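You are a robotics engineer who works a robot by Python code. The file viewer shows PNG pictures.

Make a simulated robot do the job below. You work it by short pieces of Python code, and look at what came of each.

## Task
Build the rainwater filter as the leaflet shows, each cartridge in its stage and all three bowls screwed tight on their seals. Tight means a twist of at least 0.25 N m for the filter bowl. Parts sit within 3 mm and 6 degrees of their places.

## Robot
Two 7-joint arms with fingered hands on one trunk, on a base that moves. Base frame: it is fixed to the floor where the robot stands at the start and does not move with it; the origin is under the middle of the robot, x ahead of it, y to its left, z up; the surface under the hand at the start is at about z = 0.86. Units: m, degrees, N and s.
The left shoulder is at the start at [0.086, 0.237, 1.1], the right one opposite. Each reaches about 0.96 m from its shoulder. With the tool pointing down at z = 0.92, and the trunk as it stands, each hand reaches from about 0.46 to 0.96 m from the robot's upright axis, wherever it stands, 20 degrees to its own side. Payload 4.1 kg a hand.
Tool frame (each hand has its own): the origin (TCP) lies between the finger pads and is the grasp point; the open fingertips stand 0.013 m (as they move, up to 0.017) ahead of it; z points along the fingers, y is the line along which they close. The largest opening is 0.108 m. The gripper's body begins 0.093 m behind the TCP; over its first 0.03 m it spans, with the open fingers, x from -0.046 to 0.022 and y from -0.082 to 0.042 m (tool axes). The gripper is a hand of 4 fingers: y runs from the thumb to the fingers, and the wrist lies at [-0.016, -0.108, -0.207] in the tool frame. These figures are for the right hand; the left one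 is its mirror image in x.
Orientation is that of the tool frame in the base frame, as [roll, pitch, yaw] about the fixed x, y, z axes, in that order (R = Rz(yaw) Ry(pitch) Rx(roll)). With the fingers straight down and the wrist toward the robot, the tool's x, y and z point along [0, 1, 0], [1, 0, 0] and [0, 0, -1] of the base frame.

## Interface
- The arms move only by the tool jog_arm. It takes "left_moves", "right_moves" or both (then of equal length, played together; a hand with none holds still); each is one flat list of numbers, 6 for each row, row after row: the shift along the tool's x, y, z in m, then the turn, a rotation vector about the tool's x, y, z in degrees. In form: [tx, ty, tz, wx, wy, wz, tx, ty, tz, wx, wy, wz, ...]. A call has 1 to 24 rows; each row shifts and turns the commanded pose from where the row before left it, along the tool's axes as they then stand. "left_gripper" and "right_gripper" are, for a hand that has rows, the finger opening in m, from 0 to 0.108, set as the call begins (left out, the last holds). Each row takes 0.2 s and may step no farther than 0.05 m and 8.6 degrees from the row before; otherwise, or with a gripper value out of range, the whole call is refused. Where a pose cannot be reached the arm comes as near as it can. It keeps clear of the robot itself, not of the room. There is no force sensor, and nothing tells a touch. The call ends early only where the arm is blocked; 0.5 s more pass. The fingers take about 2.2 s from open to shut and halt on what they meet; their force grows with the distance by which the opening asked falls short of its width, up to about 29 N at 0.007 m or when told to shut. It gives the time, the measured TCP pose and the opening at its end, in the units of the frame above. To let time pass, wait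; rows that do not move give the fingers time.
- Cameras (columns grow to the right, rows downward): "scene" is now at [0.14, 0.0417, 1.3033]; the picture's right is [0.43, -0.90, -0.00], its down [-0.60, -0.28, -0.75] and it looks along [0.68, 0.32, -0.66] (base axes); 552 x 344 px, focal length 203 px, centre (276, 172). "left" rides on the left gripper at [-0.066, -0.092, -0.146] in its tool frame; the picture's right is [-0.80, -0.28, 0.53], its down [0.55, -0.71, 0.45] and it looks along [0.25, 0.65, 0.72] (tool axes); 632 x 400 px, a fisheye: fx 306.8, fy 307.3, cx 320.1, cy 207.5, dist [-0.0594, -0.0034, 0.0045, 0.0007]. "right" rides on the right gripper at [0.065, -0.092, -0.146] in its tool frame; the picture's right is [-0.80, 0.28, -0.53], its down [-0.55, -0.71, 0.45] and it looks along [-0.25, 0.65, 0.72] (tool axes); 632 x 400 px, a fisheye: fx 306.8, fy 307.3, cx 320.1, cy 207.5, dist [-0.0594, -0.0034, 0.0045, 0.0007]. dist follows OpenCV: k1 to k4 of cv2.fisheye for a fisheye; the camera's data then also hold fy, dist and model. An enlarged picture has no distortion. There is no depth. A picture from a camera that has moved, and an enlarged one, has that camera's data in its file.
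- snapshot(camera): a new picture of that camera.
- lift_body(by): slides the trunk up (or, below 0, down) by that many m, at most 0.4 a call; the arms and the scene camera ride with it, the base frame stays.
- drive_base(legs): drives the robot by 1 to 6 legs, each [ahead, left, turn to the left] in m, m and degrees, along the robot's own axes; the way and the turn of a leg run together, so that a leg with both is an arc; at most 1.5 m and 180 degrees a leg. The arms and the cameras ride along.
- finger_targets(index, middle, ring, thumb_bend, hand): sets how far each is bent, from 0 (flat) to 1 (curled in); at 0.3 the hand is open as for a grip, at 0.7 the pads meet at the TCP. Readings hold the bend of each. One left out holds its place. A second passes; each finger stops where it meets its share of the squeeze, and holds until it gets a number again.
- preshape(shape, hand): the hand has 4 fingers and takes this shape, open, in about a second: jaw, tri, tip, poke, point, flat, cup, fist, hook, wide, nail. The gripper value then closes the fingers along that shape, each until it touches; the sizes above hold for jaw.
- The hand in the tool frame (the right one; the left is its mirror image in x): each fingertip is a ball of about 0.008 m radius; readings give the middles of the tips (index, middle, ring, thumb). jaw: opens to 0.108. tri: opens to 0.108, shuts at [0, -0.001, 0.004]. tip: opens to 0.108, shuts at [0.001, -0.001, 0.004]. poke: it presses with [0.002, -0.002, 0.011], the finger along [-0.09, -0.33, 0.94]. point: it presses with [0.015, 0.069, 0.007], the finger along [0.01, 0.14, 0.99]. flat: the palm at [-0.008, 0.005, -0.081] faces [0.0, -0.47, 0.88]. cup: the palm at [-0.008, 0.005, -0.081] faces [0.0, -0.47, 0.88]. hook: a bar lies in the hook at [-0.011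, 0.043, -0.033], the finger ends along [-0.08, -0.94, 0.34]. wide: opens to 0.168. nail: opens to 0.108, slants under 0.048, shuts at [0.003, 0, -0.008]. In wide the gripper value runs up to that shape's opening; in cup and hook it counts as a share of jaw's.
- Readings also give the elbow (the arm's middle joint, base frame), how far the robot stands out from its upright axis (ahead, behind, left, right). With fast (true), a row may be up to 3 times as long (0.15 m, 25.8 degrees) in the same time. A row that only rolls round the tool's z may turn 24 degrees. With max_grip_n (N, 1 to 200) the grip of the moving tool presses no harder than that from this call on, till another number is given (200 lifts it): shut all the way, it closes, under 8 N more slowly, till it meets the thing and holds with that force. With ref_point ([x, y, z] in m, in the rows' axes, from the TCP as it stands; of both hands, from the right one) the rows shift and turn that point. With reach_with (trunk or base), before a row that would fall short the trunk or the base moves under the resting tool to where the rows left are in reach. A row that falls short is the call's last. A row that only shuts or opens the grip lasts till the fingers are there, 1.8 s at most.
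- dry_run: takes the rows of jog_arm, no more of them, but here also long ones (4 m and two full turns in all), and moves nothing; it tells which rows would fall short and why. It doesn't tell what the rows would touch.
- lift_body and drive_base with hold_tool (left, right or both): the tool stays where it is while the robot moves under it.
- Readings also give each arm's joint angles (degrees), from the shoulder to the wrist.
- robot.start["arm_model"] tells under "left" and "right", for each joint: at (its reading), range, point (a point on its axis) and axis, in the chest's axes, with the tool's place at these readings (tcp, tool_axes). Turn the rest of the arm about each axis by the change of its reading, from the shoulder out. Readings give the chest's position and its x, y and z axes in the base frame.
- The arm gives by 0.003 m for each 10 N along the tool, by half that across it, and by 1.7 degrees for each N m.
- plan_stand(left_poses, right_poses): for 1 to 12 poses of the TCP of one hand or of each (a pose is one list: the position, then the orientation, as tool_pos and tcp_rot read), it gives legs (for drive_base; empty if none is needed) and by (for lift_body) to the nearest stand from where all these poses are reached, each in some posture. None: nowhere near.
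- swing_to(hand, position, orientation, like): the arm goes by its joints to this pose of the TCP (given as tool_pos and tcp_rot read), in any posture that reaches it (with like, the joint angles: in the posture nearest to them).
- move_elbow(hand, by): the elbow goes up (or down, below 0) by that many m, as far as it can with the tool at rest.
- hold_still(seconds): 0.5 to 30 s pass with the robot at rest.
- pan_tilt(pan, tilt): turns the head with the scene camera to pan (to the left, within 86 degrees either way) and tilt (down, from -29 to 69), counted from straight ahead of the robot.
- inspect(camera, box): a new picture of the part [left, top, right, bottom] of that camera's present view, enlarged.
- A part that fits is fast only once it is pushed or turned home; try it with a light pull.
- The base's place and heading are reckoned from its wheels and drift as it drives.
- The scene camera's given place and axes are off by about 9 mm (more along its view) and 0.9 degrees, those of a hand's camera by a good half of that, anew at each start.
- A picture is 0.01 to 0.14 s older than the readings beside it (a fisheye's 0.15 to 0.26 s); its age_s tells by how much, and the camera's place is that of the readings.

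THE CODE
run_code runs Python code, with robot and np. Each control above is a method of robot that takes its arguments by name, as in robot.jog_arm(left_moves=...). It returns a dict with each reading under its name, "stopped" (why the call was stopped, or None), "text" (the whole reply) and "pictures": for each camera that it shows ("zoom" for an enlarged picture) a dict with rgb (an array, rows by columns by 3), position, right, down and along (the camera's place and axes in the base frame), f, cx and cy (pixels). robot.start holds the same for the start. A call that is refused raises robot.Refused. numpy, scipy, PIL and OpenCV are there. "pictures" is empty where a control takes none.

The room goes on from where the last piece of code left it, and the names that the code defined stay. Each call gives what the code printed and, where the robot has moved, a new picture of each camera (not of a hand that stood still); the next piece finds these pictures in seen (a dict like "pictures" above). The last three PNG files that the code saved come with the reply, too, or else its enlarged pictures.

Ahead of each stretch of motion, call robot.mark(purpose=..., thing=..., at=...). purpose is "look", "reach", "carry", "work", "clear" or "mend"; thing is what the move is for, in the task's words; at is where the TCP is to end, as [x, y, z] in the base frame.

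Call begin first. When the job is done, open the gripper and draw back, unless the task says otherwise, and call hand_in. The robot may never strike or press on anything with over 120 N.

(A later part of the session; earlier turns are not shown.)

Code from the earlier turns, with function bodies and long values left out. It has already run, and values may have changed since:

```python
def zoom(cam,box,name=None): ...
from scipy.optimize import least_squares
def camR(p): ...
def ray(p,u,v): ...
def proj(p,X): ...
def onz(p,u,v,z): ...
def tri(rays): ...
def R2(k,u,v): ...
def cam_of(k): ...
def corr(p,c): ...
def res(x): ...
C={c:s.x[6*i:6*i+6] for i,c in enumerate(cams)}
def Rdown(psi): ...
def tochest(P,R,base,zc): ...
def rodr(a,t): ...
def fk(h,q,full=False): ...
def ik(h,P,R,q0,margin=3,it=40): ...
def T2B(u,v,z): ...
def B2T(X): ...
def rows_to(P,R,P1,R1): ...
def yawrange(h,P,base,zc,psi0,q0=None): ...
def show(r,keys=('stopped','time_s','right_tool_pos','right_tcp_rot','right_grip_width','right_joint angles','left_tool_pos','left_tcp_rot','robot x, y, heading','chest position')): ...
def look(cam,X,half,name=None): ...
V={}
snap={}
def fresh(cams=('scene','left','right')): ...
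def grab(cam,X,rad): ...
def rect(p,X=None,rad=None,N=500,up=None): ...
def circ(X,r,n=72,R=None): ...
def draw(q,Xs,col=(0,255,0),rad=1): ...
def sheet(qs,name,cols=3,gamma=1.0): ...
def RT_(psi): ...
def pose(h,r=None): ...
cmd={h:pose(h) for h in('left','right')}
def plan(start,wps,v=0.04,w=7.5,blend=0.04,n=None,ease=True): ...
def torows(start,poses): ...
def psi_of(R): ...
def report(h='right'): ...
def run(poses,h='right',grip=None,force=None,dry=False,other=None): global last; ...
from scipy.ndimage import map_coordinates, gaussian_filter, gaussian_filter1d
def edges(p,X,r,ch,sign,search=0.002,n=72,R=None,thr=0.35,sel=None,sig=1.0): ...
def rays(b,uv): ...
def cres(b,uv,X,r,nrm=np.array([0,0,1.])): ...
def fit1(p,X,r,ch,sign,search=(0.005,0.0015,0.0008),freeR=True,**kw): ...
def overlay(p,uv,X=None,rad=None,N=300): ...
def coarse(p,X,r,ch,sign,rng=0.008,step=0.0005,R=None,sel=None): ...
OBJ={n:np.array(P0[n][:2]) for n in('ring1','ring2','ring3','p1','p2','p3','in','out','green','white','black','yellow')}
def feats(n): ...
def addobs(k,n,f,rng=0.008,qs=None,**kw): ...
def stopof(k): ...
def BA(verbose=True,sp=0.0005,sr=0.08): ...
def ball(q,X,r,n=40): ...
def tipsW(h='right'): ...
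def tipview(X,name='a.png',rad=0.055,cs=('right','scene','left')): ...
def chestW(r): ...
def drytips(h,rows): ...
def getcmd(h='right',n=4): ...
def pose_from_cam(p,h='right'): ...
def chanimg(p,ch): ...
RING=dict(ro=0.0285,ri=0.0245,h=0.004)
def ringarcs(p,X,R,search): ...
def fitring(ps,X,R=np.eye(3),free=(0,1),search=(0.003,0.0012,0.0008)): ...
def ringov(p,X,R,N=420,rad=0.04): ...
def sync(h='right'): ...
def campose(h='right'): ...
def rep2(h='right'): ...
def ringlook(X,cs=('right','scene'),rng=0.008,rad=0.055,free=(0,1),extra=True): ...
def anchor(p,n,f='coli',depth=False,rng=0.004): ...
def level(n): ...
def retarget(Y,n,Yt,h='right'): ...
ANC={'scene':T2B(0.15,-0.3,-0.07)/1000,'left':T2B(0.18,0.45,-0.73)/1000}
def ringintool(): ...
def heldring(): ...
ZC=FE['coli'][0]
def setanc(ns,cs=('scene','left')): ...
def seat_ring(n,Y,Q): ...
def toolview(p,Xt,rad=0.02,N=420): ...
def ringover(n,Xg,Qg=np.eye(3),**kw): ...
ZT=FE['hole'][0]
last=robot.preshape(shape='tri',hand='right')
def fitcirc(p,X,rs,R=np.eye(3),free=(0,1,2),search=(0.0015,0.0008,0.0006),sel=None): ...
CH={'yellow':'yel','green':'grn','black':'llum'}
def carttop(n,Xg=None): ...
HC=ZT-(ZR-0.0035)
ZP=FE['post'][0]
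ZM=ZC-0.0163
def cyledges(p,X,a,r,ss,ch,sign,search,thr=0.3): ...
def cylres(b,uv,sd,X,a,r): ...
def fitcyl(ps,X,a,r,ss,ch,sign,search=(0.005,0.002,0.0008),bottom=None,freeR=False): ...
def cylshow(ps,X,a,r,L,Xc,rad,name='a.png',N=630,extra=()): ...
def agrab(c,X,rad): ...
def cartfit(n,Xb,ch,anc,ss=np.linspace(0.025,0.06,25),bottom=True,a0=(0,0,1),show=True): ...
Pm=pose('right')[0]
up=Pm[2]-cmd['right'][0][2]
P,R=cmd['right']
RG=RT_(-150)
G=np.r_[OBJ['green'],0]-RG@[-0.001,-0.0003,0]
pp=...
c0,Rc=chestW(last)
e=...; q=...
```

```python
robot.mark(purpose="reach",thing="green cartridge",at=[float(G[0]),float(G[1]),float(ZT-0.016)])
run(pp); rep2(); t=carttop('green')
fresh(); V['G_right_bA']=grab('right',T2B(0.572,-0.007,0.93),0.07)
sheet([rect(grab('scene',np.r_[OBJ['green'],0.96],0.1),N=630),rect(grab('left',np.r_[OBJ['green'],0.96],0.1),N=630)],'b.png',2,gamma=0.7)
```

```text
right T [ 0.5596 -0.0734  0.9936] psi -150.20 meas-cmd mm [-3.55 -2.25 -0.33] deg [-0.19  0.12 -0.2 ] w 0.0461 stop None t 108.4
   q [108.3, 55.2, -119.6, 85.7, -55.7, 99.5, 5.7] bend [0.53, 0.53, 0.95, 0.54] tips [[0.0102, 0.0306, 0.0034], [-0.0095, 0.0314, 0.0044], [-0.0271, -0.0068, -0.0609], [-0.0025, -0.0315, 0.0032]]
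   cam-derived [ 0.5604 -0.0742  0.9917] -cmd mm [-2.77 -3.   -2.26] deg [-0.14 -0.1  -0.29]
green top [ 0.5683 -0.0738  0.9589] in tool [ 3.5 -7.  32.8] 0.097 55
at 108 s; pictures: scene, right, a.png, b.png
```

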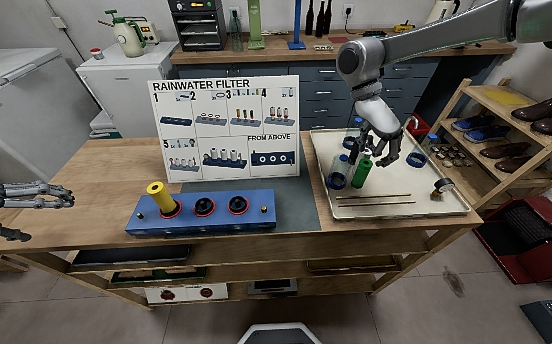

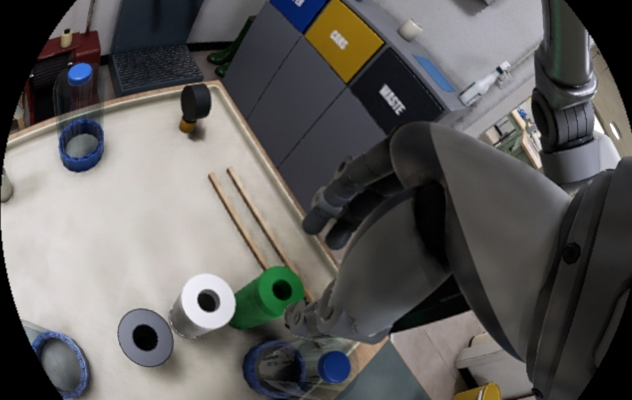

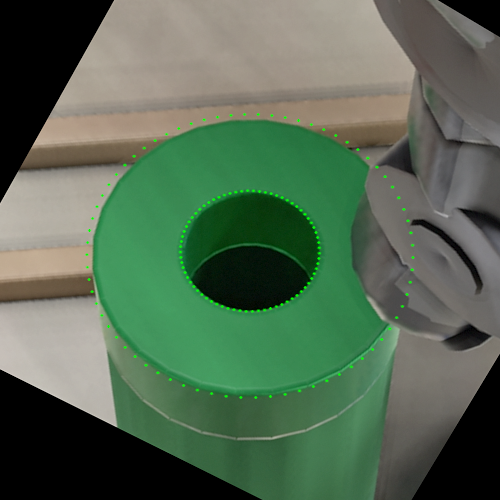

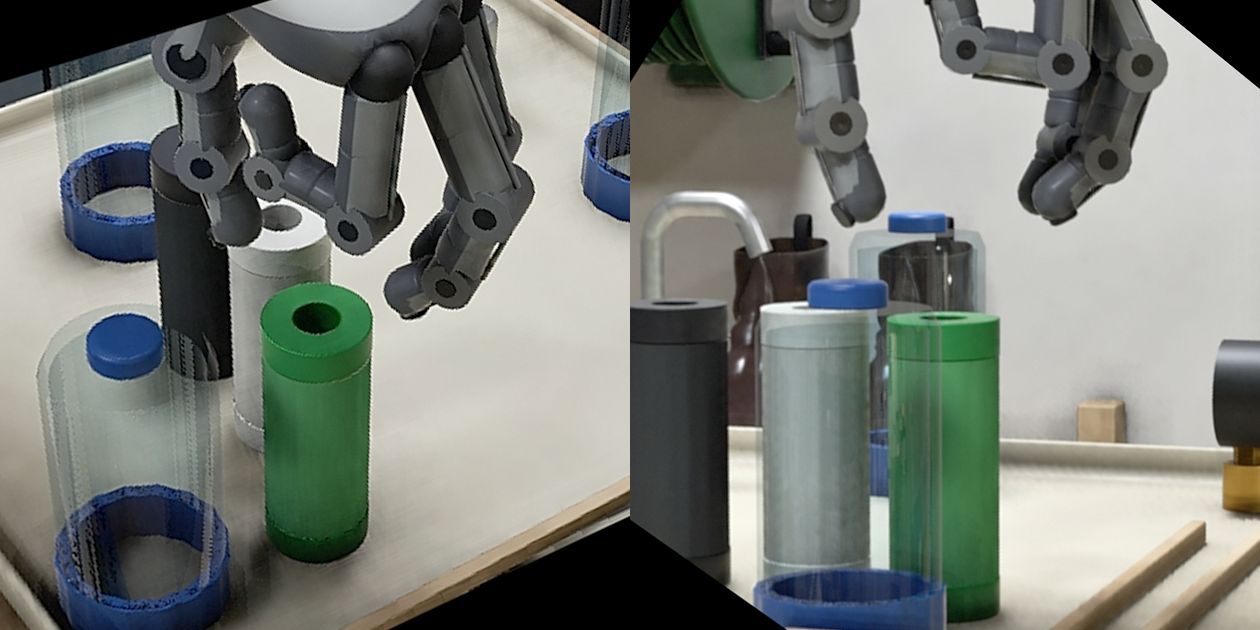

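```python
def carttop(n,Xg=None,freez=True):
    snap['right']=robot.snapshot(camera='right')['pictures']['right']; P,R=pose_from_cam(snap['right'])
    X=np.r_[OBJ[n],ZT] if Xg is None else Xg; p=grab('right',X,0.03); X=coarse(p,X,0.0075,'llum',1,0.008)
    X,Q,e,k=fitcirc(p,X,[(0.0075,'llum',1)],free=(0,1))
    if freez:
        ch=CH[n]; best=None; o=corr(p,C['right'])['position']
        for f in(0.98,1,1.02,1.04):
            for sg in((-1,1) if n=='black' else (-1,)):
                r=fitcirc(p,o+(X-o)*f,[(0.0075,'llum',1),(0.01755,ch,sg)],free=(0,1,2),search=(0.0007,0.0005))
                if best is None or r[2]/r[3]<best[2]/best[3]: best=r
        X,Q,e,k=best
    print(n,'top',B2T(X),'in tool',(R.T@(X-P)*1000).round(1),e,k)
    q=rect(p,X,0.027,500); draw(q,circ(X,0.0075)); draw(q,circ(X,0.01755)); sheet([q],'a.png',1,gamma=0.7)
    return R.T@(X-P)
t=carttop('green')
P,R=pose_from_cam(snap['right']); tw=P+np.array(last['right_fingertips'])@R.T; qs=[]
for c in('scene','left'):
    q=rect(grab(c,np.r_[OBJ['green'],0.975],0.055),N=630)
    for i in(0,1,3): draw(q,ball(q,tw[i],0.008))
    draw(q,circ(np.r_[OBJ['green'],ZT],0.0176),(255,255,0)); qs.append(q)
sheet(qs,'b.png',2,gamma=0.7)
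```

```text
green top [ 0.5661 -0.0735  0.9547] in tool [ 2.1 -5.2 37. ] 0.061 118
at 108 s; pictures: a.png, b.png
```

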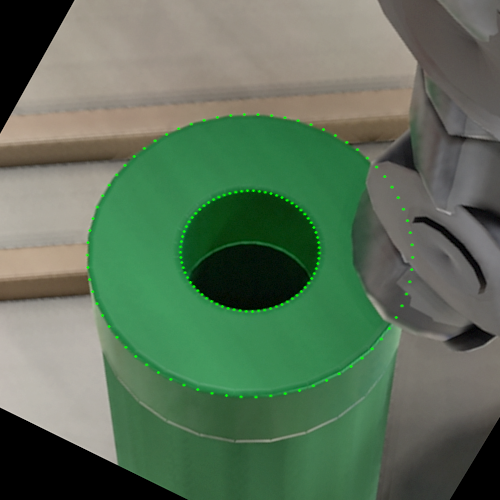

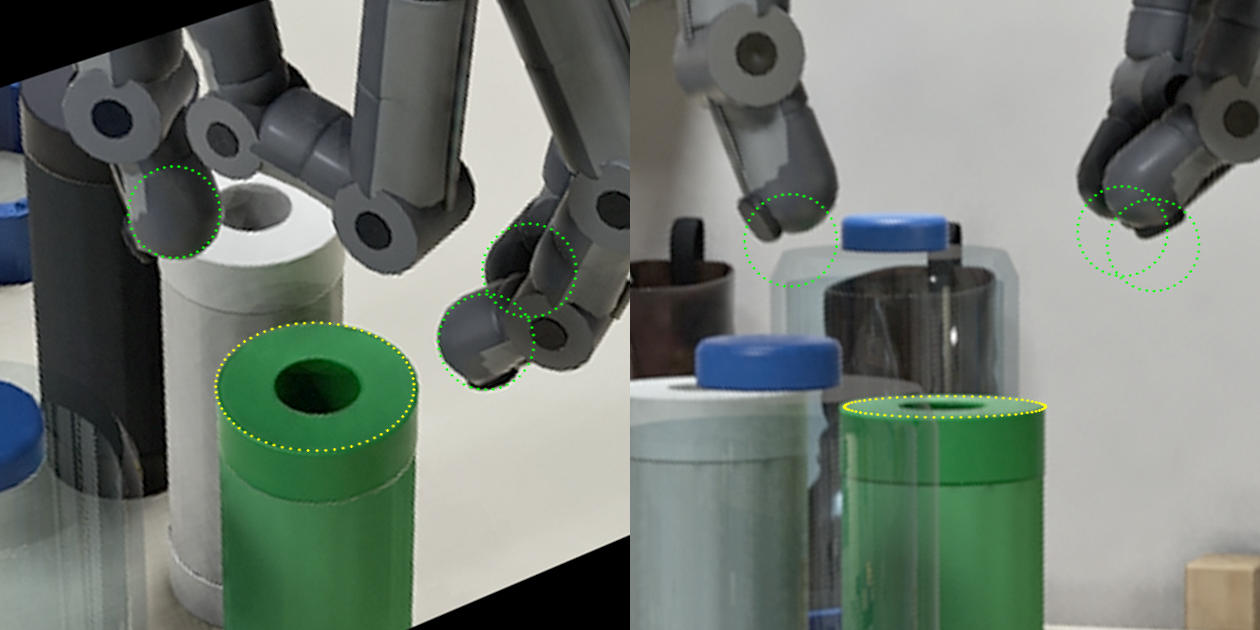

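```python
last=robot.hold_still(seconds=0.5); report(); rep2(); fresh()
t=carttop('green')
P,R=pose_from_cam(snap['right']); tw=P+np.array(last['right_fingertips'])@R.T; qs=[]
for c in('scene','left'):
    q=rect(grab(c,np.r_[OBJ['green'],0.975],0.055),N=630)
    for i in(0,1,3): draw(q,ball(q,tw[i],0.008))
    draw(q,circ(np.r_[OBJ['green'],ZT],0.0176),(255,255,0)); qs.append(q)
sheet(qs,'b.png',2,gamma=0.7); print({c:snap[c]['age_s'] for c in snap})
```

```text
right T [ 0.5595 -0.0734  0.9939] psi -150.20 meas-cmd mm [-3.65 -2.23 -0.03] deg [-0.04 -0.14 -0.2 ] w 0.0461 stop None t 108.9
   q [108.4, 55.3, -119.6, 85.8, -55.7, 99.5, 5.6] bend [0.53, 0.53, 0.95, 0.54] tips [[0.0102, 0.0306, 0.0034], [-0.0095, 0.0314, 0.0044], [-0.0271, -0.0068, -0.0609], [-0.0025, -0.0315, 0.0032]]
   cam-derived [ 0.5604 -0.0741  0.992 ] -cmd mm [-2.84 -2.9  -1.93] deg [-0.08 -0.2  -0.23]
green top [ 0.5661 -0.0723  0.9622] in tool [ 1.2 -5.8 29.8] 0.059 119
{'scene': 0.044, 'left': 0.227, 'right': 0.212}
at 109 s; pictures: scene, a.png, b.png
```

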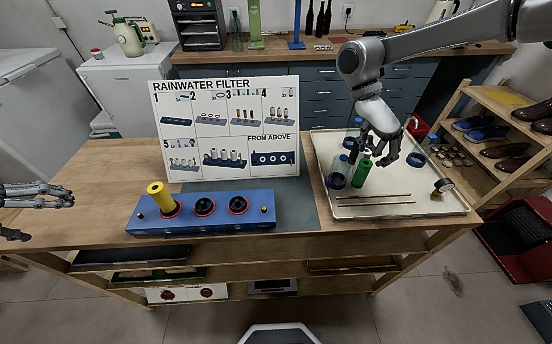

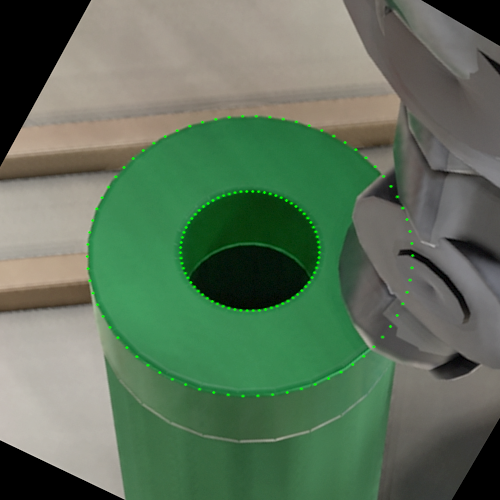

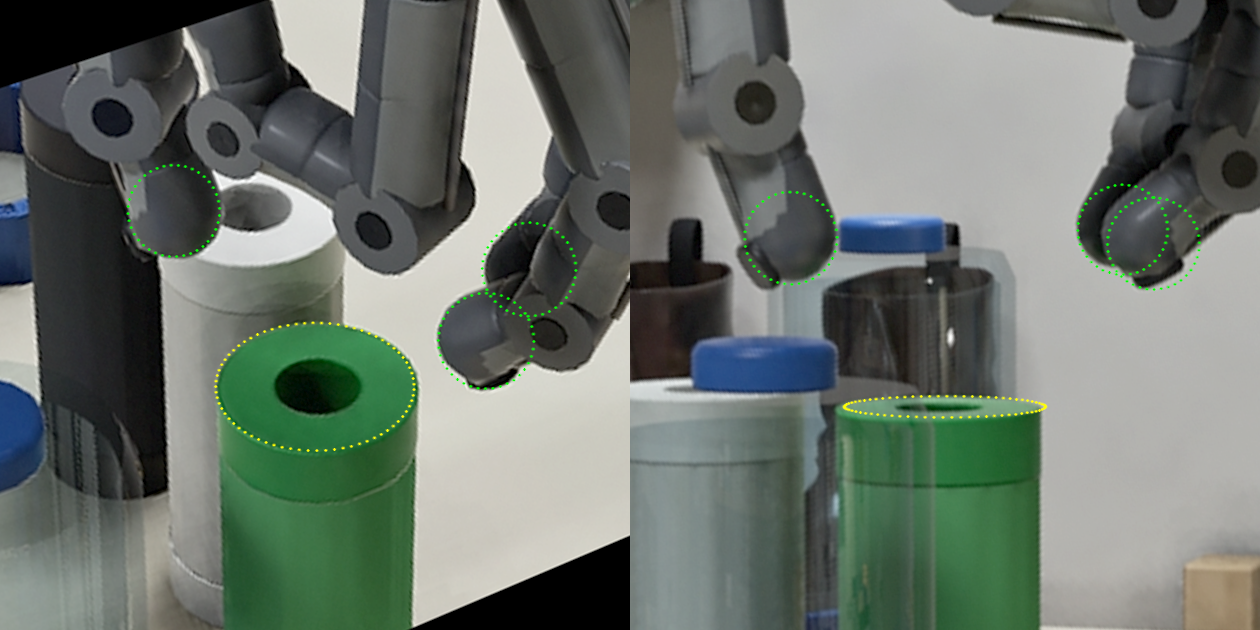

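```python
def settle(s=0.5):
    global last
    last=robot.hold_still(seconds=s)
P,R=cmd['right']; G=P+R@[0.0015,-0.0042,0]; zg=P[2]-0.031-0.016
run([(np.r_[G[:2],P[2]-0.004],R)]+plan((np.r_[G[:2],P[2]-0.004],R),[(np.r_[G[:2],zg],R)],v=0.013)); settle(); rep2(); t=carttop('green')
fresh(); sheet([rect(grab(c,np.r_[OBJ['green'],0.95],0.06),N=630) for c in('scene','left')],'b.png',2,gamma=0.7)
```

```text
right T [ 0.5657 -0.0717  0.9463] psi -150.20 meas-cmd mm [-1.91 -1.34 -0.63] deg [-0.04 -0.14 -0.2 ] w 0.0461 stop None t 110.9
   q [104.6, 52.4, -121.0, 84.0, -56.5, 95.1, 5.4] bend [0.53, 0.53, 0.95, 0.54] tips [[0.0102, 0.0306, 0.0034], [-0.0095, 0.0314, 0.0044], [-0.0271, -0.0068, -0.0609], [-0.0025, -0.0315, 0.0032]]
   cam-derived [ 0.5665 -0.0717  0.9459] -cmd mm [-1.05 -1.33 -1.  ] deg [-0.   -0.09 -0.2 ]
green top [ 0.5656 -0.0728  0.9619] in tool [  0.5   1.3 -16. ] 0.064 85
at 111 s; pictures: scene, right, a.png, b.png
```

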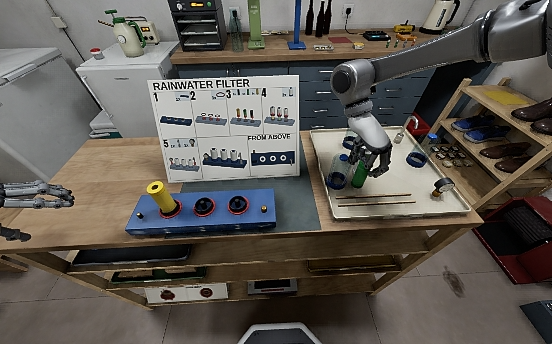

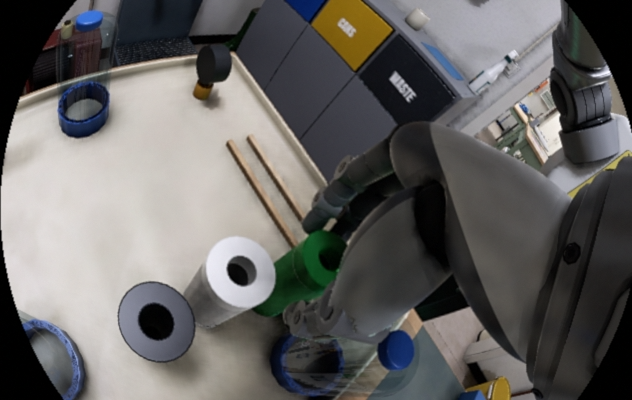

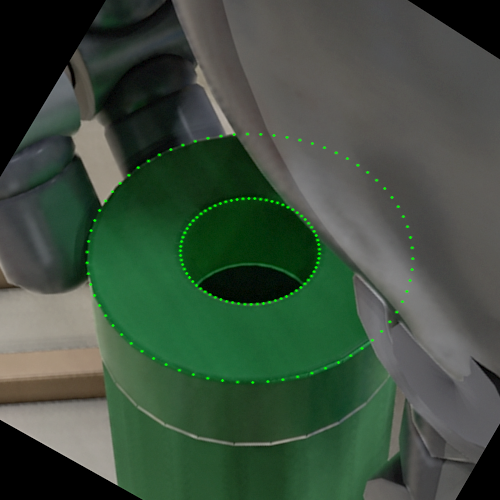

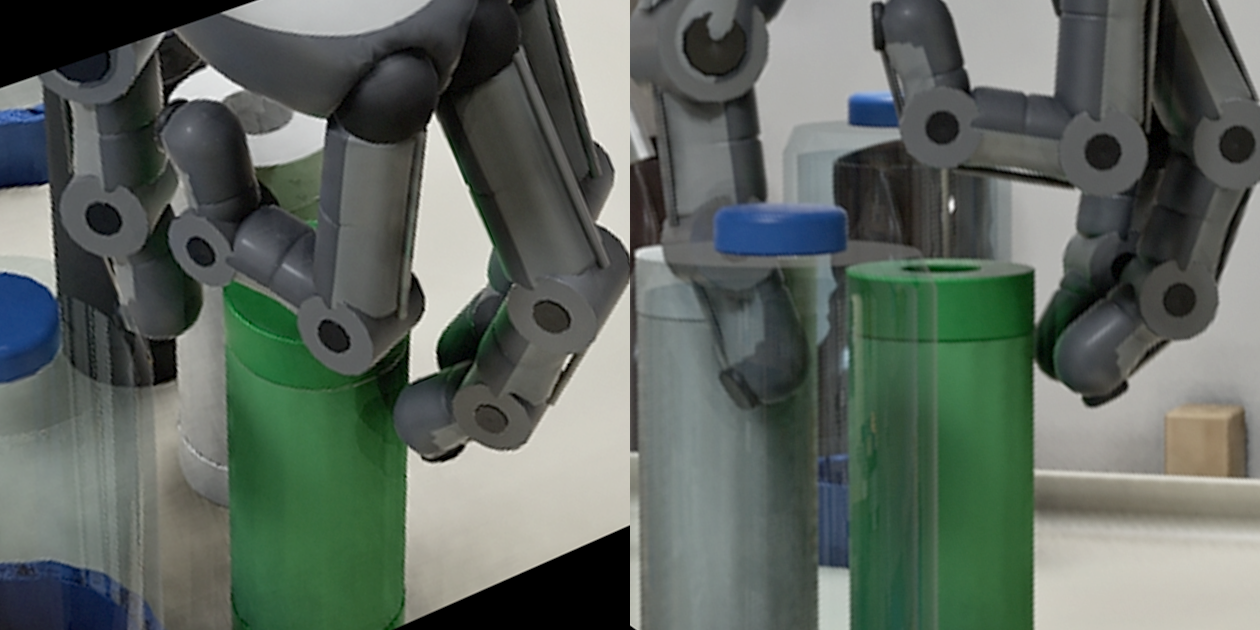

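```python
P,R=cmd['right']
run([(P+R@[0.0012,0.0015,0],R)]); run([cmd['right']],grip=0.0,force=20)
tb=np.array([-0.001,-0.0005,t[2]+HC])
P,R0=cmd['right']; R=RT_(-15); G=np.r_[OBJ['p2'],ZP+0.008]-R@tb
robot.mark(purpose="carry",thing="green cartridge",at=[float(G[0]),float(G[1]),float(ZM+tb[2])])
pp=plan(cmd['right'],[(np.r_[P[:2],1.085],R0),(T2B(0.50,0.15,1.08),RT_(-85)),(G+[0,0,0.045],RT_(-20)),(G,R)],v=0.046,w=8.2,blend=0.03); print(len(pp))
run(pp,dry=True); run(pp); settle(); rep2()
P,R=campose(); X,a,info=cartfit('p2',P+R@tb,'grn',('p3',),ss=np.linspace(0.012,0.06,25))
```

```text
right T [ 0.5651 -0.0723  0.9454] psi -150.10 meas-cmd mm [-1.76 -0.15 -1.53] deg [-0.04 -0.14 -0.1 ] w 0.0461 stop None t 111.9
   q [104.6, 52.6, -121.0, 84.2, -56.6, 95.0, 5.4] bend [0.53, 0.53, 0.95, 0.54] tips [[0.0102, 0.0306, 0.0034], [-0.0095, 0.0314, 0.0044], [-0.0271, -0.0068, -0.0609], [-0.0025, -0.0315, 0.0032]]
right T [ 0.5651 -0.0724  0.9455] psi -150.20 meas-cmd mm [-1.78 -0.25 -1.43] deg [-0.04 -0.14 -0.2 ] w 0.0291 stop None t 113.2
   q [104.6, 52.6, -121.0, 84.2, -56.6, 95.0, 5.4] bend [0.61, 0.58, 0.95, 0.58] tips [[0.0102, 0.0193, 0.0048], [-0.0094, 0.0234, 0.0038], [-0.0271, -0.0068, -0.0609], [-0.0016, -0.0261, 0.0034]]
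22
every row is in reach
right fingertips at the last pose, as now bent (base frame): [[0.403, 0.486, 1.002], [0.407, 0.466, 1.003], [0.375, 0.45, 1.067], [0.357, 0.476, 1.004]]
right T [0.4811 0.3813 1.0067] psi -15.10 meas-cmd mm [1.18 1.82 0.13] deg [-0.17  0.15 -0.1 ] w 0.0262 stop None t 118.1
   q [124.6, 10.1, -94.0, 91.5, -92.0, 81.1, -59.4] bend [0.62, 0.6, 1.0, 0.59] tips [[0.0097, 0.0181, 0.0045], [-0.0094, 0.0223, 0.0041], [-0.0282, -0.0046, -0.0711], [-0.0005, -0.0228, 0.0028]]
   cam-derived [0.4797 0.3804 1.0048] -cmd mm [-0.24  0.98 -1.81] deg [-0.09  0.3  -0.1 ]
scene p3 (array([-0.1 , -0.65, -0.2 ]), 0.052, 59)
left p3 (array([0.62, 0.11, 0.47]), 0.061, 52)
[0.4795 0.3794 0.9256] [ 0.0109 -0.0109  0.9999] {'r': 0.0177, 'med': 0.096, 'n': [43, 50], 'good': 92, 'dz': array([-0.0004, -0.0007]), 'top': 1.0202, 'tope': (0.092, 72, 0.0001)} off post mm [0.32 0.77 5.52]
at 119 s; pictures: scene, right, a.png
```

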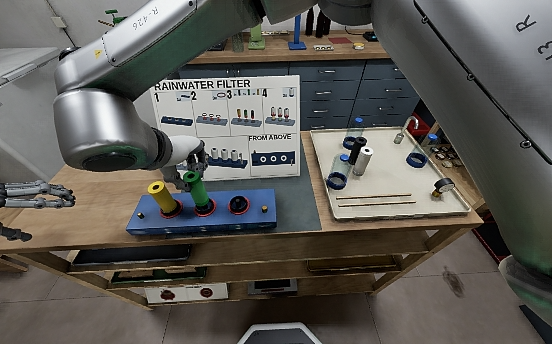

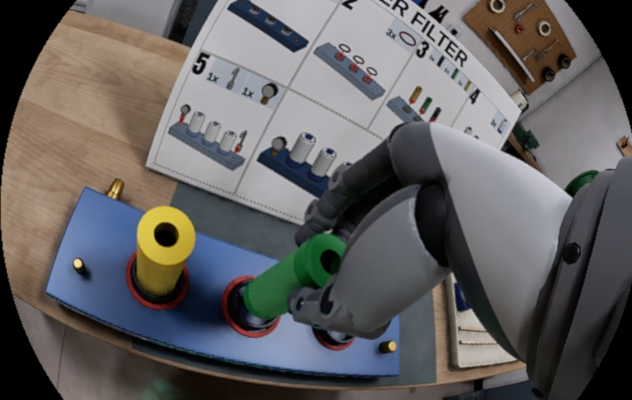

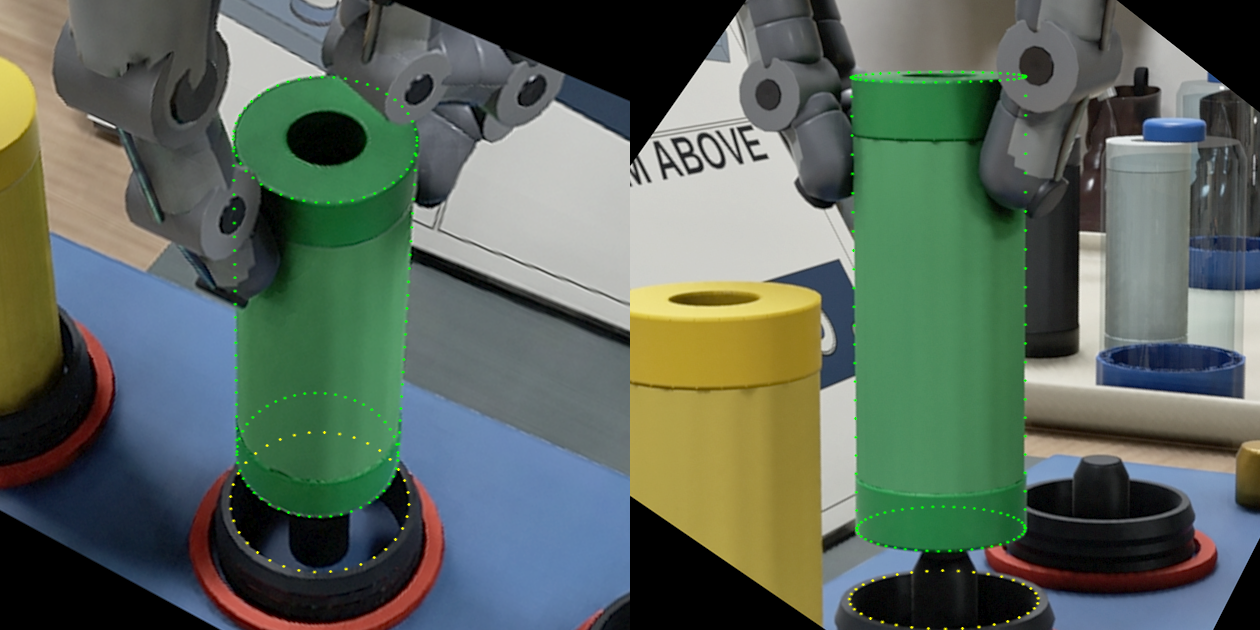

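```python
def seat_cart(n,X,a,ch,anc,thing):
    P,R=retarget(X,a,np.r_[OBJ[n],ZP+0.002]); D=ZP+0.002-ZM
    run([((cmd['right'][0]+P)/2,R),(P,R)]+[(P+[0,0,-z],R) for z in(0.004,0.009,0.015,0.021)]); 
    gap=pose('right')[0][2]-cmd['right'][0][2]
    if gap>0.004: print('held up',gap); settle(); return cartfit(n,np.r_[OBJ[n],ZM+0.01],ch,anc,bottom=False)
    robot.mark(purpose="work",thing=thing,at=[float(P[0]),float(P[1]),float(P[2]-D)])
    run([(P+[0,0,-z],R) for z in(0.026,D+0.002,D+0.005,D+0.0075,D+0.0075)])
    X,a,info=cartfit(n,np.r_[OBJ[n],ZM],ch,anc,bottom=False,show=False)
    up=pose('right')[0][2]-cmd['right'][0][2]; P,R=cmd['right']; print('overtravel',up)
    run([(P+[0,0,z],R) for z in(up*0.6,up+0.002,up+0.0035,up+0.0035)])
    return cartfit(n,np.r_[OBJ[n],ZM],ch,anc,bottom=False)
X,a,info=seat_cart('p2',X,a,'grn',('p3',),'green cartridge')
```

```text
right T [0.4785 0.3791 0.9823] psi -15.19 meas-cmd mm [-0.27 -0.46  0.25] deg [ 0.   -0.14 -0.2 ] w 0.0273 stop None t 121.1
   q [123.6, 7.9, -95.6, 91.8, -94.0, 80.5, -56.6] bend [0.62, 0.6, 1.0, 0.58] tips [[0.0096, 0.0177, 0.0052], [-0.0094, 0.0223, 0.0041], [-0.0282, -0.0046, -0.0711], [-0.0005, -0.0228, 0.0028]]
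right T [0.4788 0.3803 0.9738] psi -15.19 meas-cmd mm [0.09 0.69 6.67] deg [ 0.05 -0.36 -0.19] w 0.0275 stop None t 122.6
   q [123.0, 7.2, -96.2, 91.7, -94.9, 80.1, -55.8] bend [0.62, 0.6, 1.0, 0.59] tips [[0.0102, 0.0178, 0.004], [-0.0102, 0.0215, 0.0027], [-0.0282, -0.0046, -0.0711], [-0.0015, -0.0215, 0.0024]]
scene p3 (array([-0.11, -0.49, -0.18]), 0.03, 59)
left p3 (array([0.76, 0.2 , 0.36]), 0.059, 49)
[0.4788 0.3779 0.8936] [ 0.0002 -0.0012  1.    ] {'r': 0.0177, 'med': 0.094, 'n': [39, 50], 'good': 87, 'top': 0.9889, 'tope': (0.095, 72, 0.0)} off post mm [ -0.38  -0.77 -26.41]
overtravel 0.006667457338191407
right T [0.4784 0.3793 0.9775] psi -15.09 meas-cmd mm [-0.32 -0.24  0.2 ] deg [-0.09 -0.11 -0.1 ] w 0.0268 stop None t 123.9
   q [123.3, 7.5, -95.8, 91.9, -94.3, 80.5, -56.2] bend [0.62, 0.6, 1.0, 0.59] tips [[0.0102, 0.0178, 0.004], [-0.0096, 0.0218, 0.0036], [-0.0282, -0.0046, -0.0711], [-0.0014, -0.0232, 0.0028]]
scene p3 (array([-0.15, -0.45, -0.19]), 0.031, 59)
left p3 (array([0.55, 0.12, 0.36]), 0.07, 49)
[0.4784 0.3784 0.8936] [-0.0108 -0.017   0.9998] {'r': 0.0177, 'med': 0.092, 'n': [41, 50], 'good': 87, 'top': 0.9912, 'tope': (0.191, 72, 0.0)} off post mm [ -0.76  -0.24 -26.41]
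at 124 s; pictures: scene, right, a.png
```

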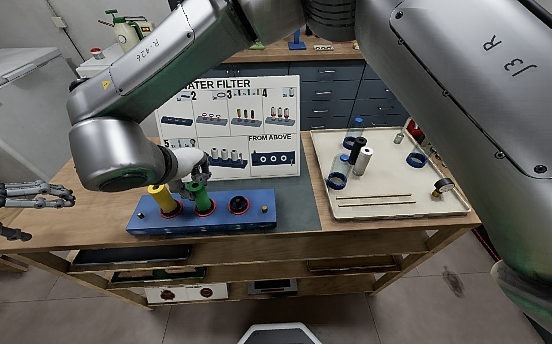

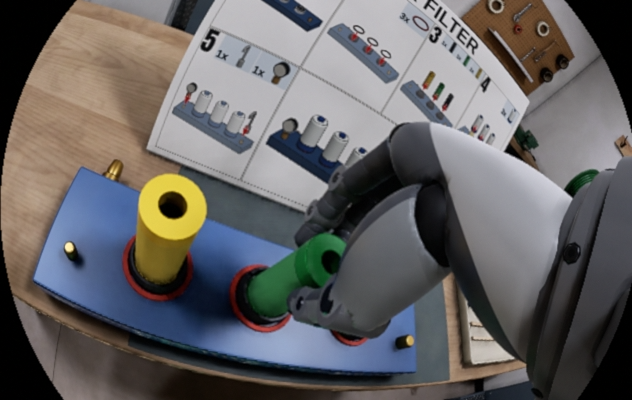

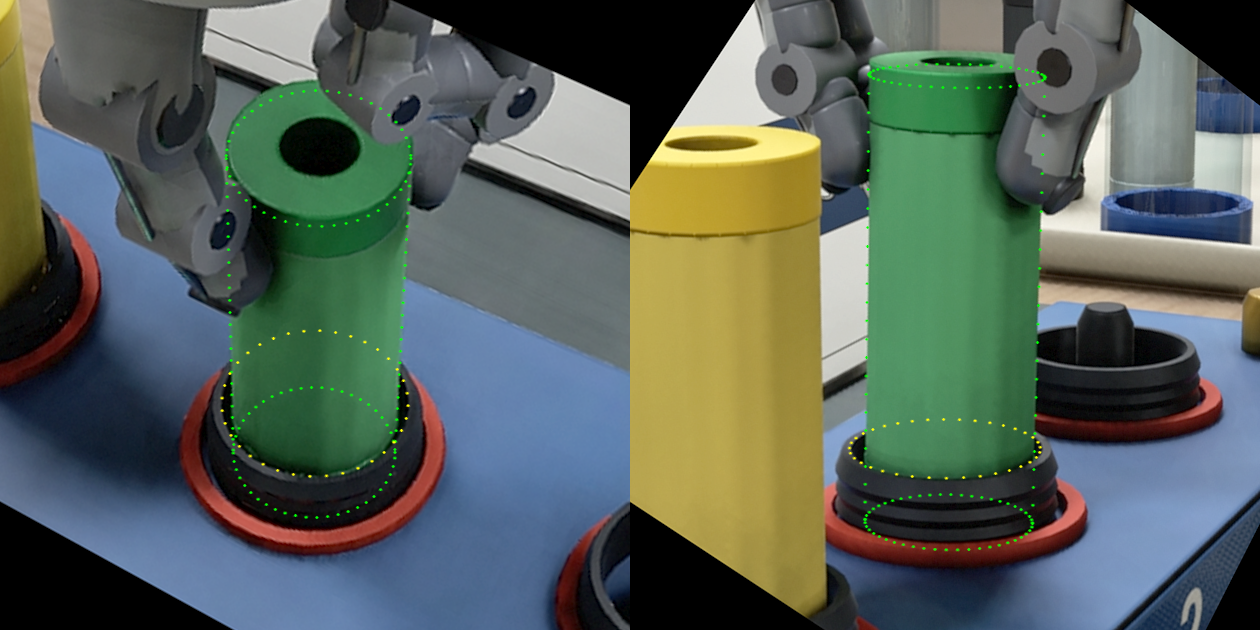

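```python
P,R=cmd['right']; run([(P+[0,0,-z],R) for z in(0.003,0.006)])
robot.mark(purpose="clear",thing="green cartridge",at=[float(P[0]),float(P[1]),1.03])
run([cmd['right']],grip=0.046,force=200)
X,a,info=cartfit('p2',np.r_[OBJ['p2'],ZM],'grn',('p3',),bottom=False)
ps=[agrab(c,np.r_[OBJ['p3'],0.9],0.04) for c in('scene','left')]
def outer_ring(ps,X):
    for sr in(0.002,0.0008):
        arcs=[]
        for p in ps:
            b=corr(p,C[p['cam']]); w=X-b['position']; w[2]=0; w/=np.linalg.norm(w); Xc=X-[0,0,RING['h']]
            arcs.append((b,edges(p,Xc,RING['ro'],'nred',-1,sr,sel=lambda P:(P-Xc)@w<-0.003)))
        s=least_squares(lambda x:np.concatenate([cres(b,uv,X+x-[0,0,RING['h']],RING['ro']) for b,uv in arcs])*1000,np.zeros(3),loss='cauchy',f_scale=0.2,x_scale=0.001); X=X+s.x
    return X,np.median(np.abs(s.fun))
Y,e=outer_ring(ps,np.r_[OBJ['p3'],ZM+0.0035]); print('seal 3 underside z',Y[2]-0.0035,B2T(Y-np.r_[OBJ['p3'],0])[:2],e,'cartridge foot',info['top']-0.0946)
```

```text
right T [0.4794 0.3796 0.9753] psi -15.09 meas-cmd mm [0.67 0.05 4.  ] deg [-0.05 -0.33 -0.09] w 0.0285 stop None t 124.8
   q [123.0, 7.4, -96.1, 91.9, -94.7, 80.3, -55.9] bend [0.62, 0.6, 1.0, 0.58] tips [[0.0102, 0.0178, 0.004], [-0.0096, 0.0218, 0.0036], [-0.0282, -0.0046, -0.0711], [-0.0012, -0.0222, 0.0024]]
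right T [0.4788 0.3797 0.9724] psi -15.09 meas-cmd mm [0.06 0.08 1.1 ] deg [-0.12 -0.21 -0.1 ] w 0.0476 stop None t 126.2
   q [122.9, 7.2, -96.2, 91.9, -94.8, 80.2, -55.7] bend [0.53, 0.53, 0.96, 0.52] tips [[0.0095, 0.0307, 0.0041], [-0.01, 0.0319, 0.0036], [-0.0277, -0.0077, -0.061], [-0.003, -0.031, 0.0025]]
scene p3 (array([-0.12, -0.47, -0.18]), 0.065, 59)
left p3 (array([0.52, 0.1 , 0.36]), 0.067, 53)
[0.4786 0.3787 0.8936] [ 0.0041 -0.0004  1.    ] {'r': 0.0177, 'med': 0.05, 'n': [35, 50], 'good': 82, 'top': 0.9888, 'tope': (0.089, 72, 0.0001)} off post mm [ -0.61   0.1  -26.41]
seal 3 underside z 0.8940061389555343 [ 0.0001 -0.0007] 0.06879552111334743 cartridge foot 0.8942
at 126 s; pictures: scene, right, a.png
```

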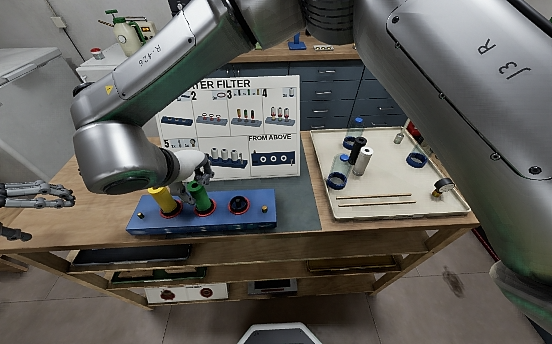

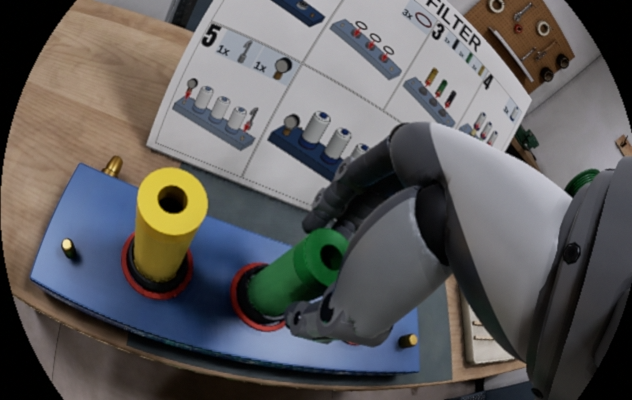

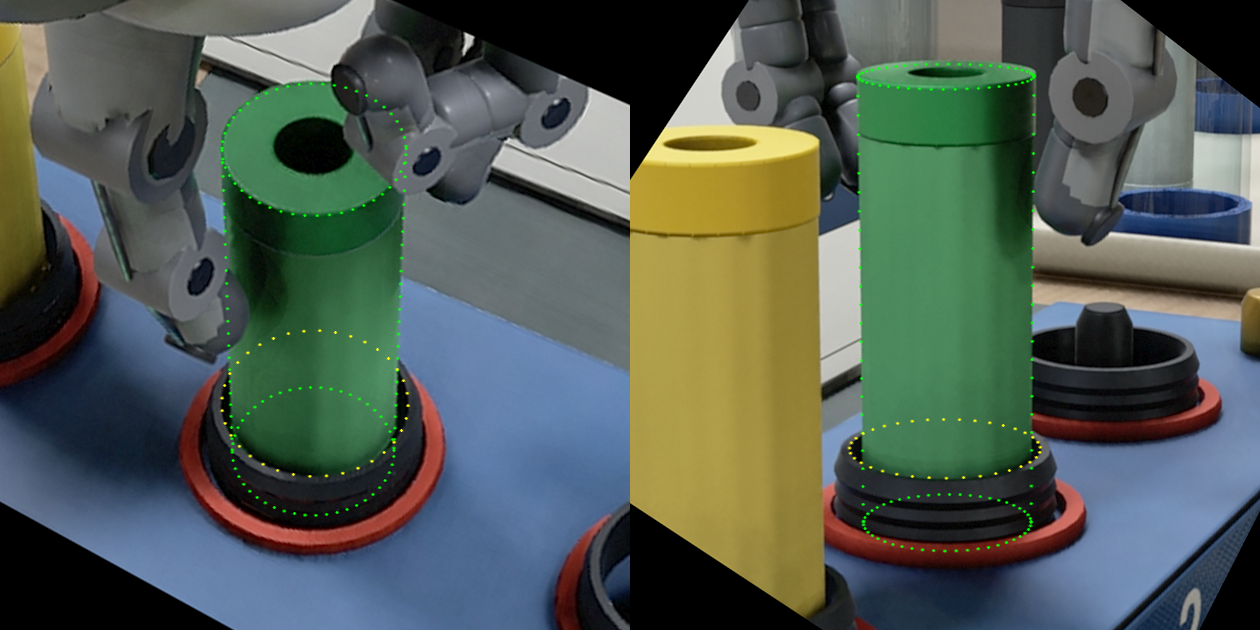

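```python
ZM=0.894
P,R=cmd['right']; RK=RT_(-75); G=np.r_[OBJ['black'],0]-RK@[-0.001,-0.0003,0]
robot.mark(purpose="reach",thing="black cartridge",at=[float(G[0]),float(G[1]),float(ZT-0.016)])
pp=plan(cmd['right'],[(np.r_[P[:2],1.035],RT_(-17)),(T2B(0.55,0.1,1.035),RT_(-50)),(G+[0,0,1.03],RK),(G+[0,0,ZT+0.032],RK)],v=0.046,w=8.2,blend=0.025); print(len(pp))
run(pp); settle(); rep2(); t=carttop('black',freez=False); print(last['right_elbow'])
```

```text
15
right T [ 0.6632 -0.0873  0.9927] psi -75.00 meas-cmd mm [-1.2   0.6   1.77] deg [-0.12  0.07  0.  ] w 0.0473 stop None t 129.6
   q [110.4, 55.0, -114.4, 89.1, -93.1, 86.6, -55.0] bend [0.52, 0.53, 0.95, 0.52] tips [[0.0095, 0.0307, 0.0041], [-0.01, 0.0319, 0.0036], [-0.0274, -0.0077, -0.0603], [-0.003, -0.031, 0.0025]]
   cam-derived [ 0.6637 -0.0883  0.991 ] -cmd mm [-0.69 -0.41  0.06] deg [0.01 0.01 0.  ]
black top [ 0.6647 -0.0894  0.9589] in tool [ 0.7  1.3 32.1] 0.099 52
[0.4514, -0.1122, 1.3474]
at 130 s; pictures: scene, right, a.png
```

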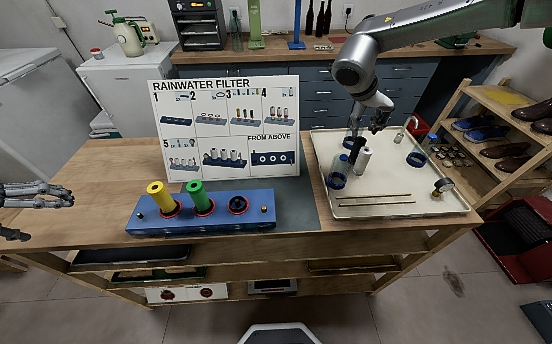

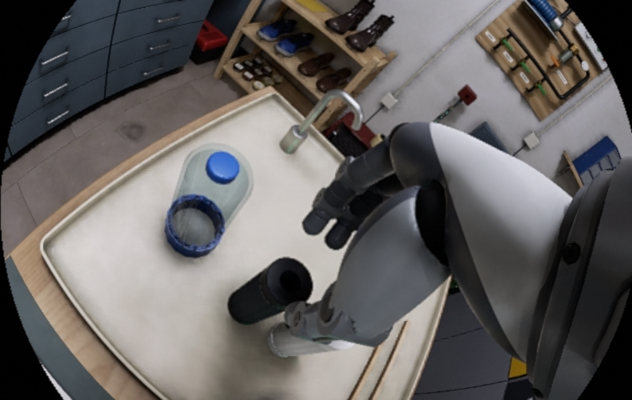

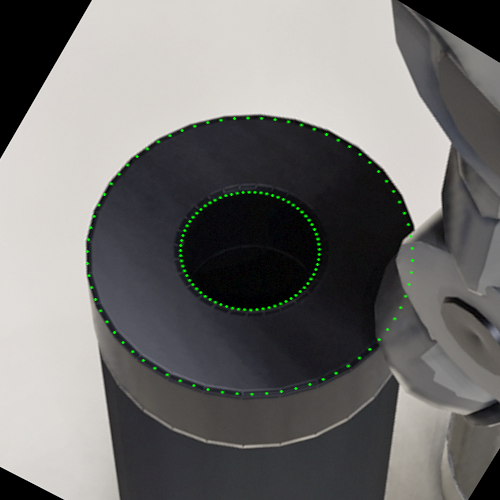

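```python
V['H_right_bB']=grab('right',T2B(0.754,-0.106,0.92),0.065); V['H_right_spout']=grab('right',T2B(0.74,-0.289,0.915),0.06)
P,R=cmd['right']; G=P+R@[0.0015,0.0008,0]; zg=P[2]-0.0305-0.016
run(plan(cmd['right'],[(np.r_[G[:2],zg],R)],v=0.014)); settle(); t=carttop('black',freez=False)
P,R=cmd['right']; d=np.array([t[0]+0.0005,t[1]+0.0008,0])
if np.linalg.norm(d)>0.002: run([(P+R@d,R)])
run([cmd['right']],grip=0.0,force=20)
tb=np.array([-0.001,-0.0005,-0.016+HC])
P,R0=cmd['right']; R=RT_(-15); G=np.r_[OBJ['p3'],ZP+0.008]-R@tb
robot.mark(purpose="carry",thing="black cartridge",at=[float(G[0]),float(G[1]),float(ZM+tb[2])])
pp=plan(cmd['right'],[(np.r_[P[:2],1.095],R0),(T2B(0.53,0.1,1.09),RT_(-40)),(G+[0,0,0.05],RT_(-17)),(G,R)],v=0.046,w=8.2,blend=0.03); print(len(pp))
run(pp); settle(); rep2()
```

```text
right T [ 0.6669 -0.0874  0.9443] psi -75.00 meas-cmd mm [ 0.8   0.87 -0.13] deg [-0.1  -0.03 -0.  ] w 0.0473 stop None t 131.4
   q [106.9, 52.5, -116.2, 88.4, -94.8, 82.9, -51.9] bend [0.52, 0.53, 0.95, 0.52] tips [[0.0095, 0.0307, 0.0041], [-0.01, 0.0319, 0.0036], [-0.0274, -0.0077, -0.0603], [-0.003, -0.031, 0.0025]]
black top [ 0.6644 -0.088   0.9589] in tool [ -2.2   1.3 -13.9] 0.066 38
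right T [ 0.6632 -0.0915  0.9459] psi -74.90 meas-cmd mm [-1.78 -0.74  1.47] deg [-0.1  -0.03  0.1 ] w 0.0473 stop None t 132.5
   q [107.0, 53.0, -116.3, 89.1, -95.0, 82.8, -51.8] bend [0.52, 0.53, 0.95, 0.52] tips [[0.0095, 0.0307, 0.0041], [-0.01, 0.0319, 0.0036], [-0.0274, -0.0077, -0.0603], [-0.003, -0.031, 0.0025]]
right T [ 0.6635 -0.0915  0.946 ] psi -75.00 meas-cmd mm [-1.47 -0.71  1.57] deg [-0.1  -0.03 -0.  ] w 0.0297 stop None t 133.8
   q [107.0, 53.0, -116.3, 89.0, -95.0, 82.8, -51.8] bend [0.61, 0.61, 0.95, 0.57] tips [[0.0088, 0.0199, 0.0034], [-0.01, 0.02, 0.004], [-0.0274, -0.0077, -0.0603], [-0.0024, -0.0254, 0.0036]]
16
right T [0.4785 0.2897 1.0077] psi -15.30 meas-cmd mm [-2.58  0.19  1.13] deg [ 0.03  0.1  -0.3 ] w 0.025 stop None t 137.5
   q [124.5, 21.7, -97.1, 107.3, -94.5, 78.6, -54.7] bend [0.62, 0.61, 1.0, 0.58] tips [[0.0088, 0.0188, 0.0039], [-0.01, 0.02, 0.004], [-0.0268, -0.0036, -0.0709], [-0.0013, -0.024, 0.0028]]
   cam-derived [0.4787 0.2898 1.0065] -cmd mm [-2.37  0.27 -0.09] deg [ 0.02  0.15 -0.3 ]
at 138 s; pictures: scene, right, a.png
```

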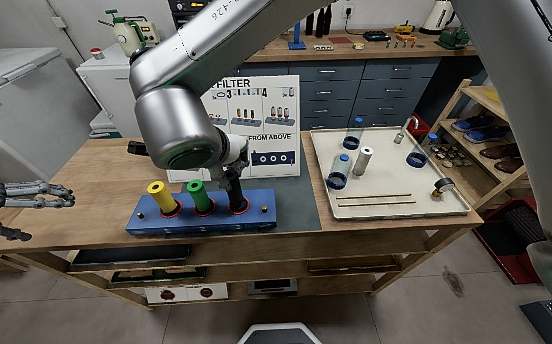

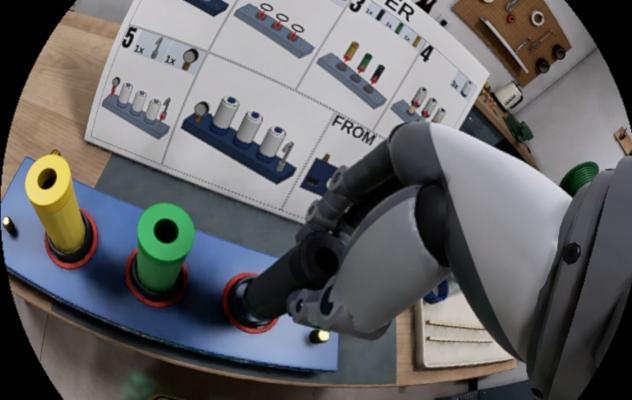

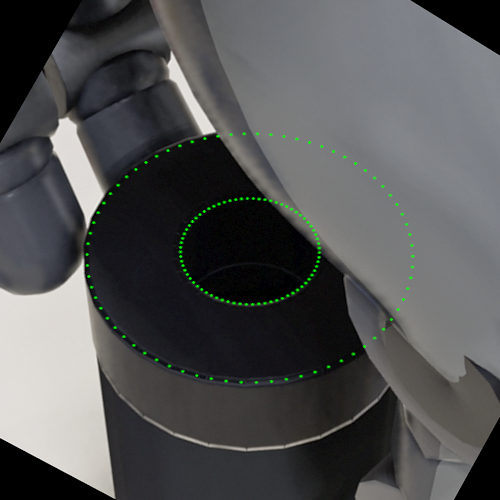

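```python
setanc(('p3',)); print(ANC)
P,R=campose(); Xb=P+R@tb; Xc=Xb+[0,0,0.04]
ps=[agrab(c,Xc,0.065) for c in('scene','left')]
X,a,info,E=fitcyl(ps,Xb,[0,0,1],0.0177,np.linspace(0.008,0.06,30),'llum',1,bottom=(0.0177,'llum',0) if False else None)
print(B2T(X),B2T(a),info,'off post mm',(B2T(X-np.r_[OBJ['p3'],ZP])*1000).round(2))
cylshow(ps,X,a,0.0177,HC,Xc,0.065,extra=[(np.r_[OBJ['p3'],ZC],0.02)])
TP={}
def patch(c,X,rad,p=None):
    p=agrab(c,X,rad*1.5) if p is None else p; q=rect(p,X,rad,200); g=gaussian_filter(np.log(q['rgb'].astype(float)+12),(1.2,1.2,0))
    m=np.sqrt(sum(np.gradient(g[...,k],axis=ax)**2 for k in range(3) for ax in(0,1))).astype(np.float32)
    return q,m
REF={'in':(np.r_[OBJ['in'],0.903],0.016),'out':(np.r_[OBJ['out'],0.903],0.018),'leafR':(T2B(0.603,0.104,0.868),0.02),'leafL':(T2B(0.598,0.525,0.868),0.02),
     'cFL':(T2B(0.4245,0.568,0.888),0.016),'cFR':(T2B(0.428,0.19,0.888),0.016)}
qs=[]
for c in('scene','left'):
    for n,(Xr,rad) in REF.items(): q,m=patch(c,Xr,rad); TP[c,n]=m; qs.append(q)
sheet(qs,'b.png',6,gamma=0.7)
```

```text
scene p3 (array([-0.07, -0.52, -0.16]), 0.068, 33)
left p3 (array([0.64, 0.16, 0.36]), 0.069, 47)
{'scene': array([ 0.    , -0.0005, -0.0002]), 'left': array([0.0006, 0.0003, 0.0004])}
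[0.4764 0.289  0.928 ] [0.028  0.0201 0.9994] {'r': 0.0177, 'med': 0.17, 'n': [52, 60], 'good': 66} off post mm [-3.9   0.29  7.91]
at 138 s; pictures: a.png, b.png
```

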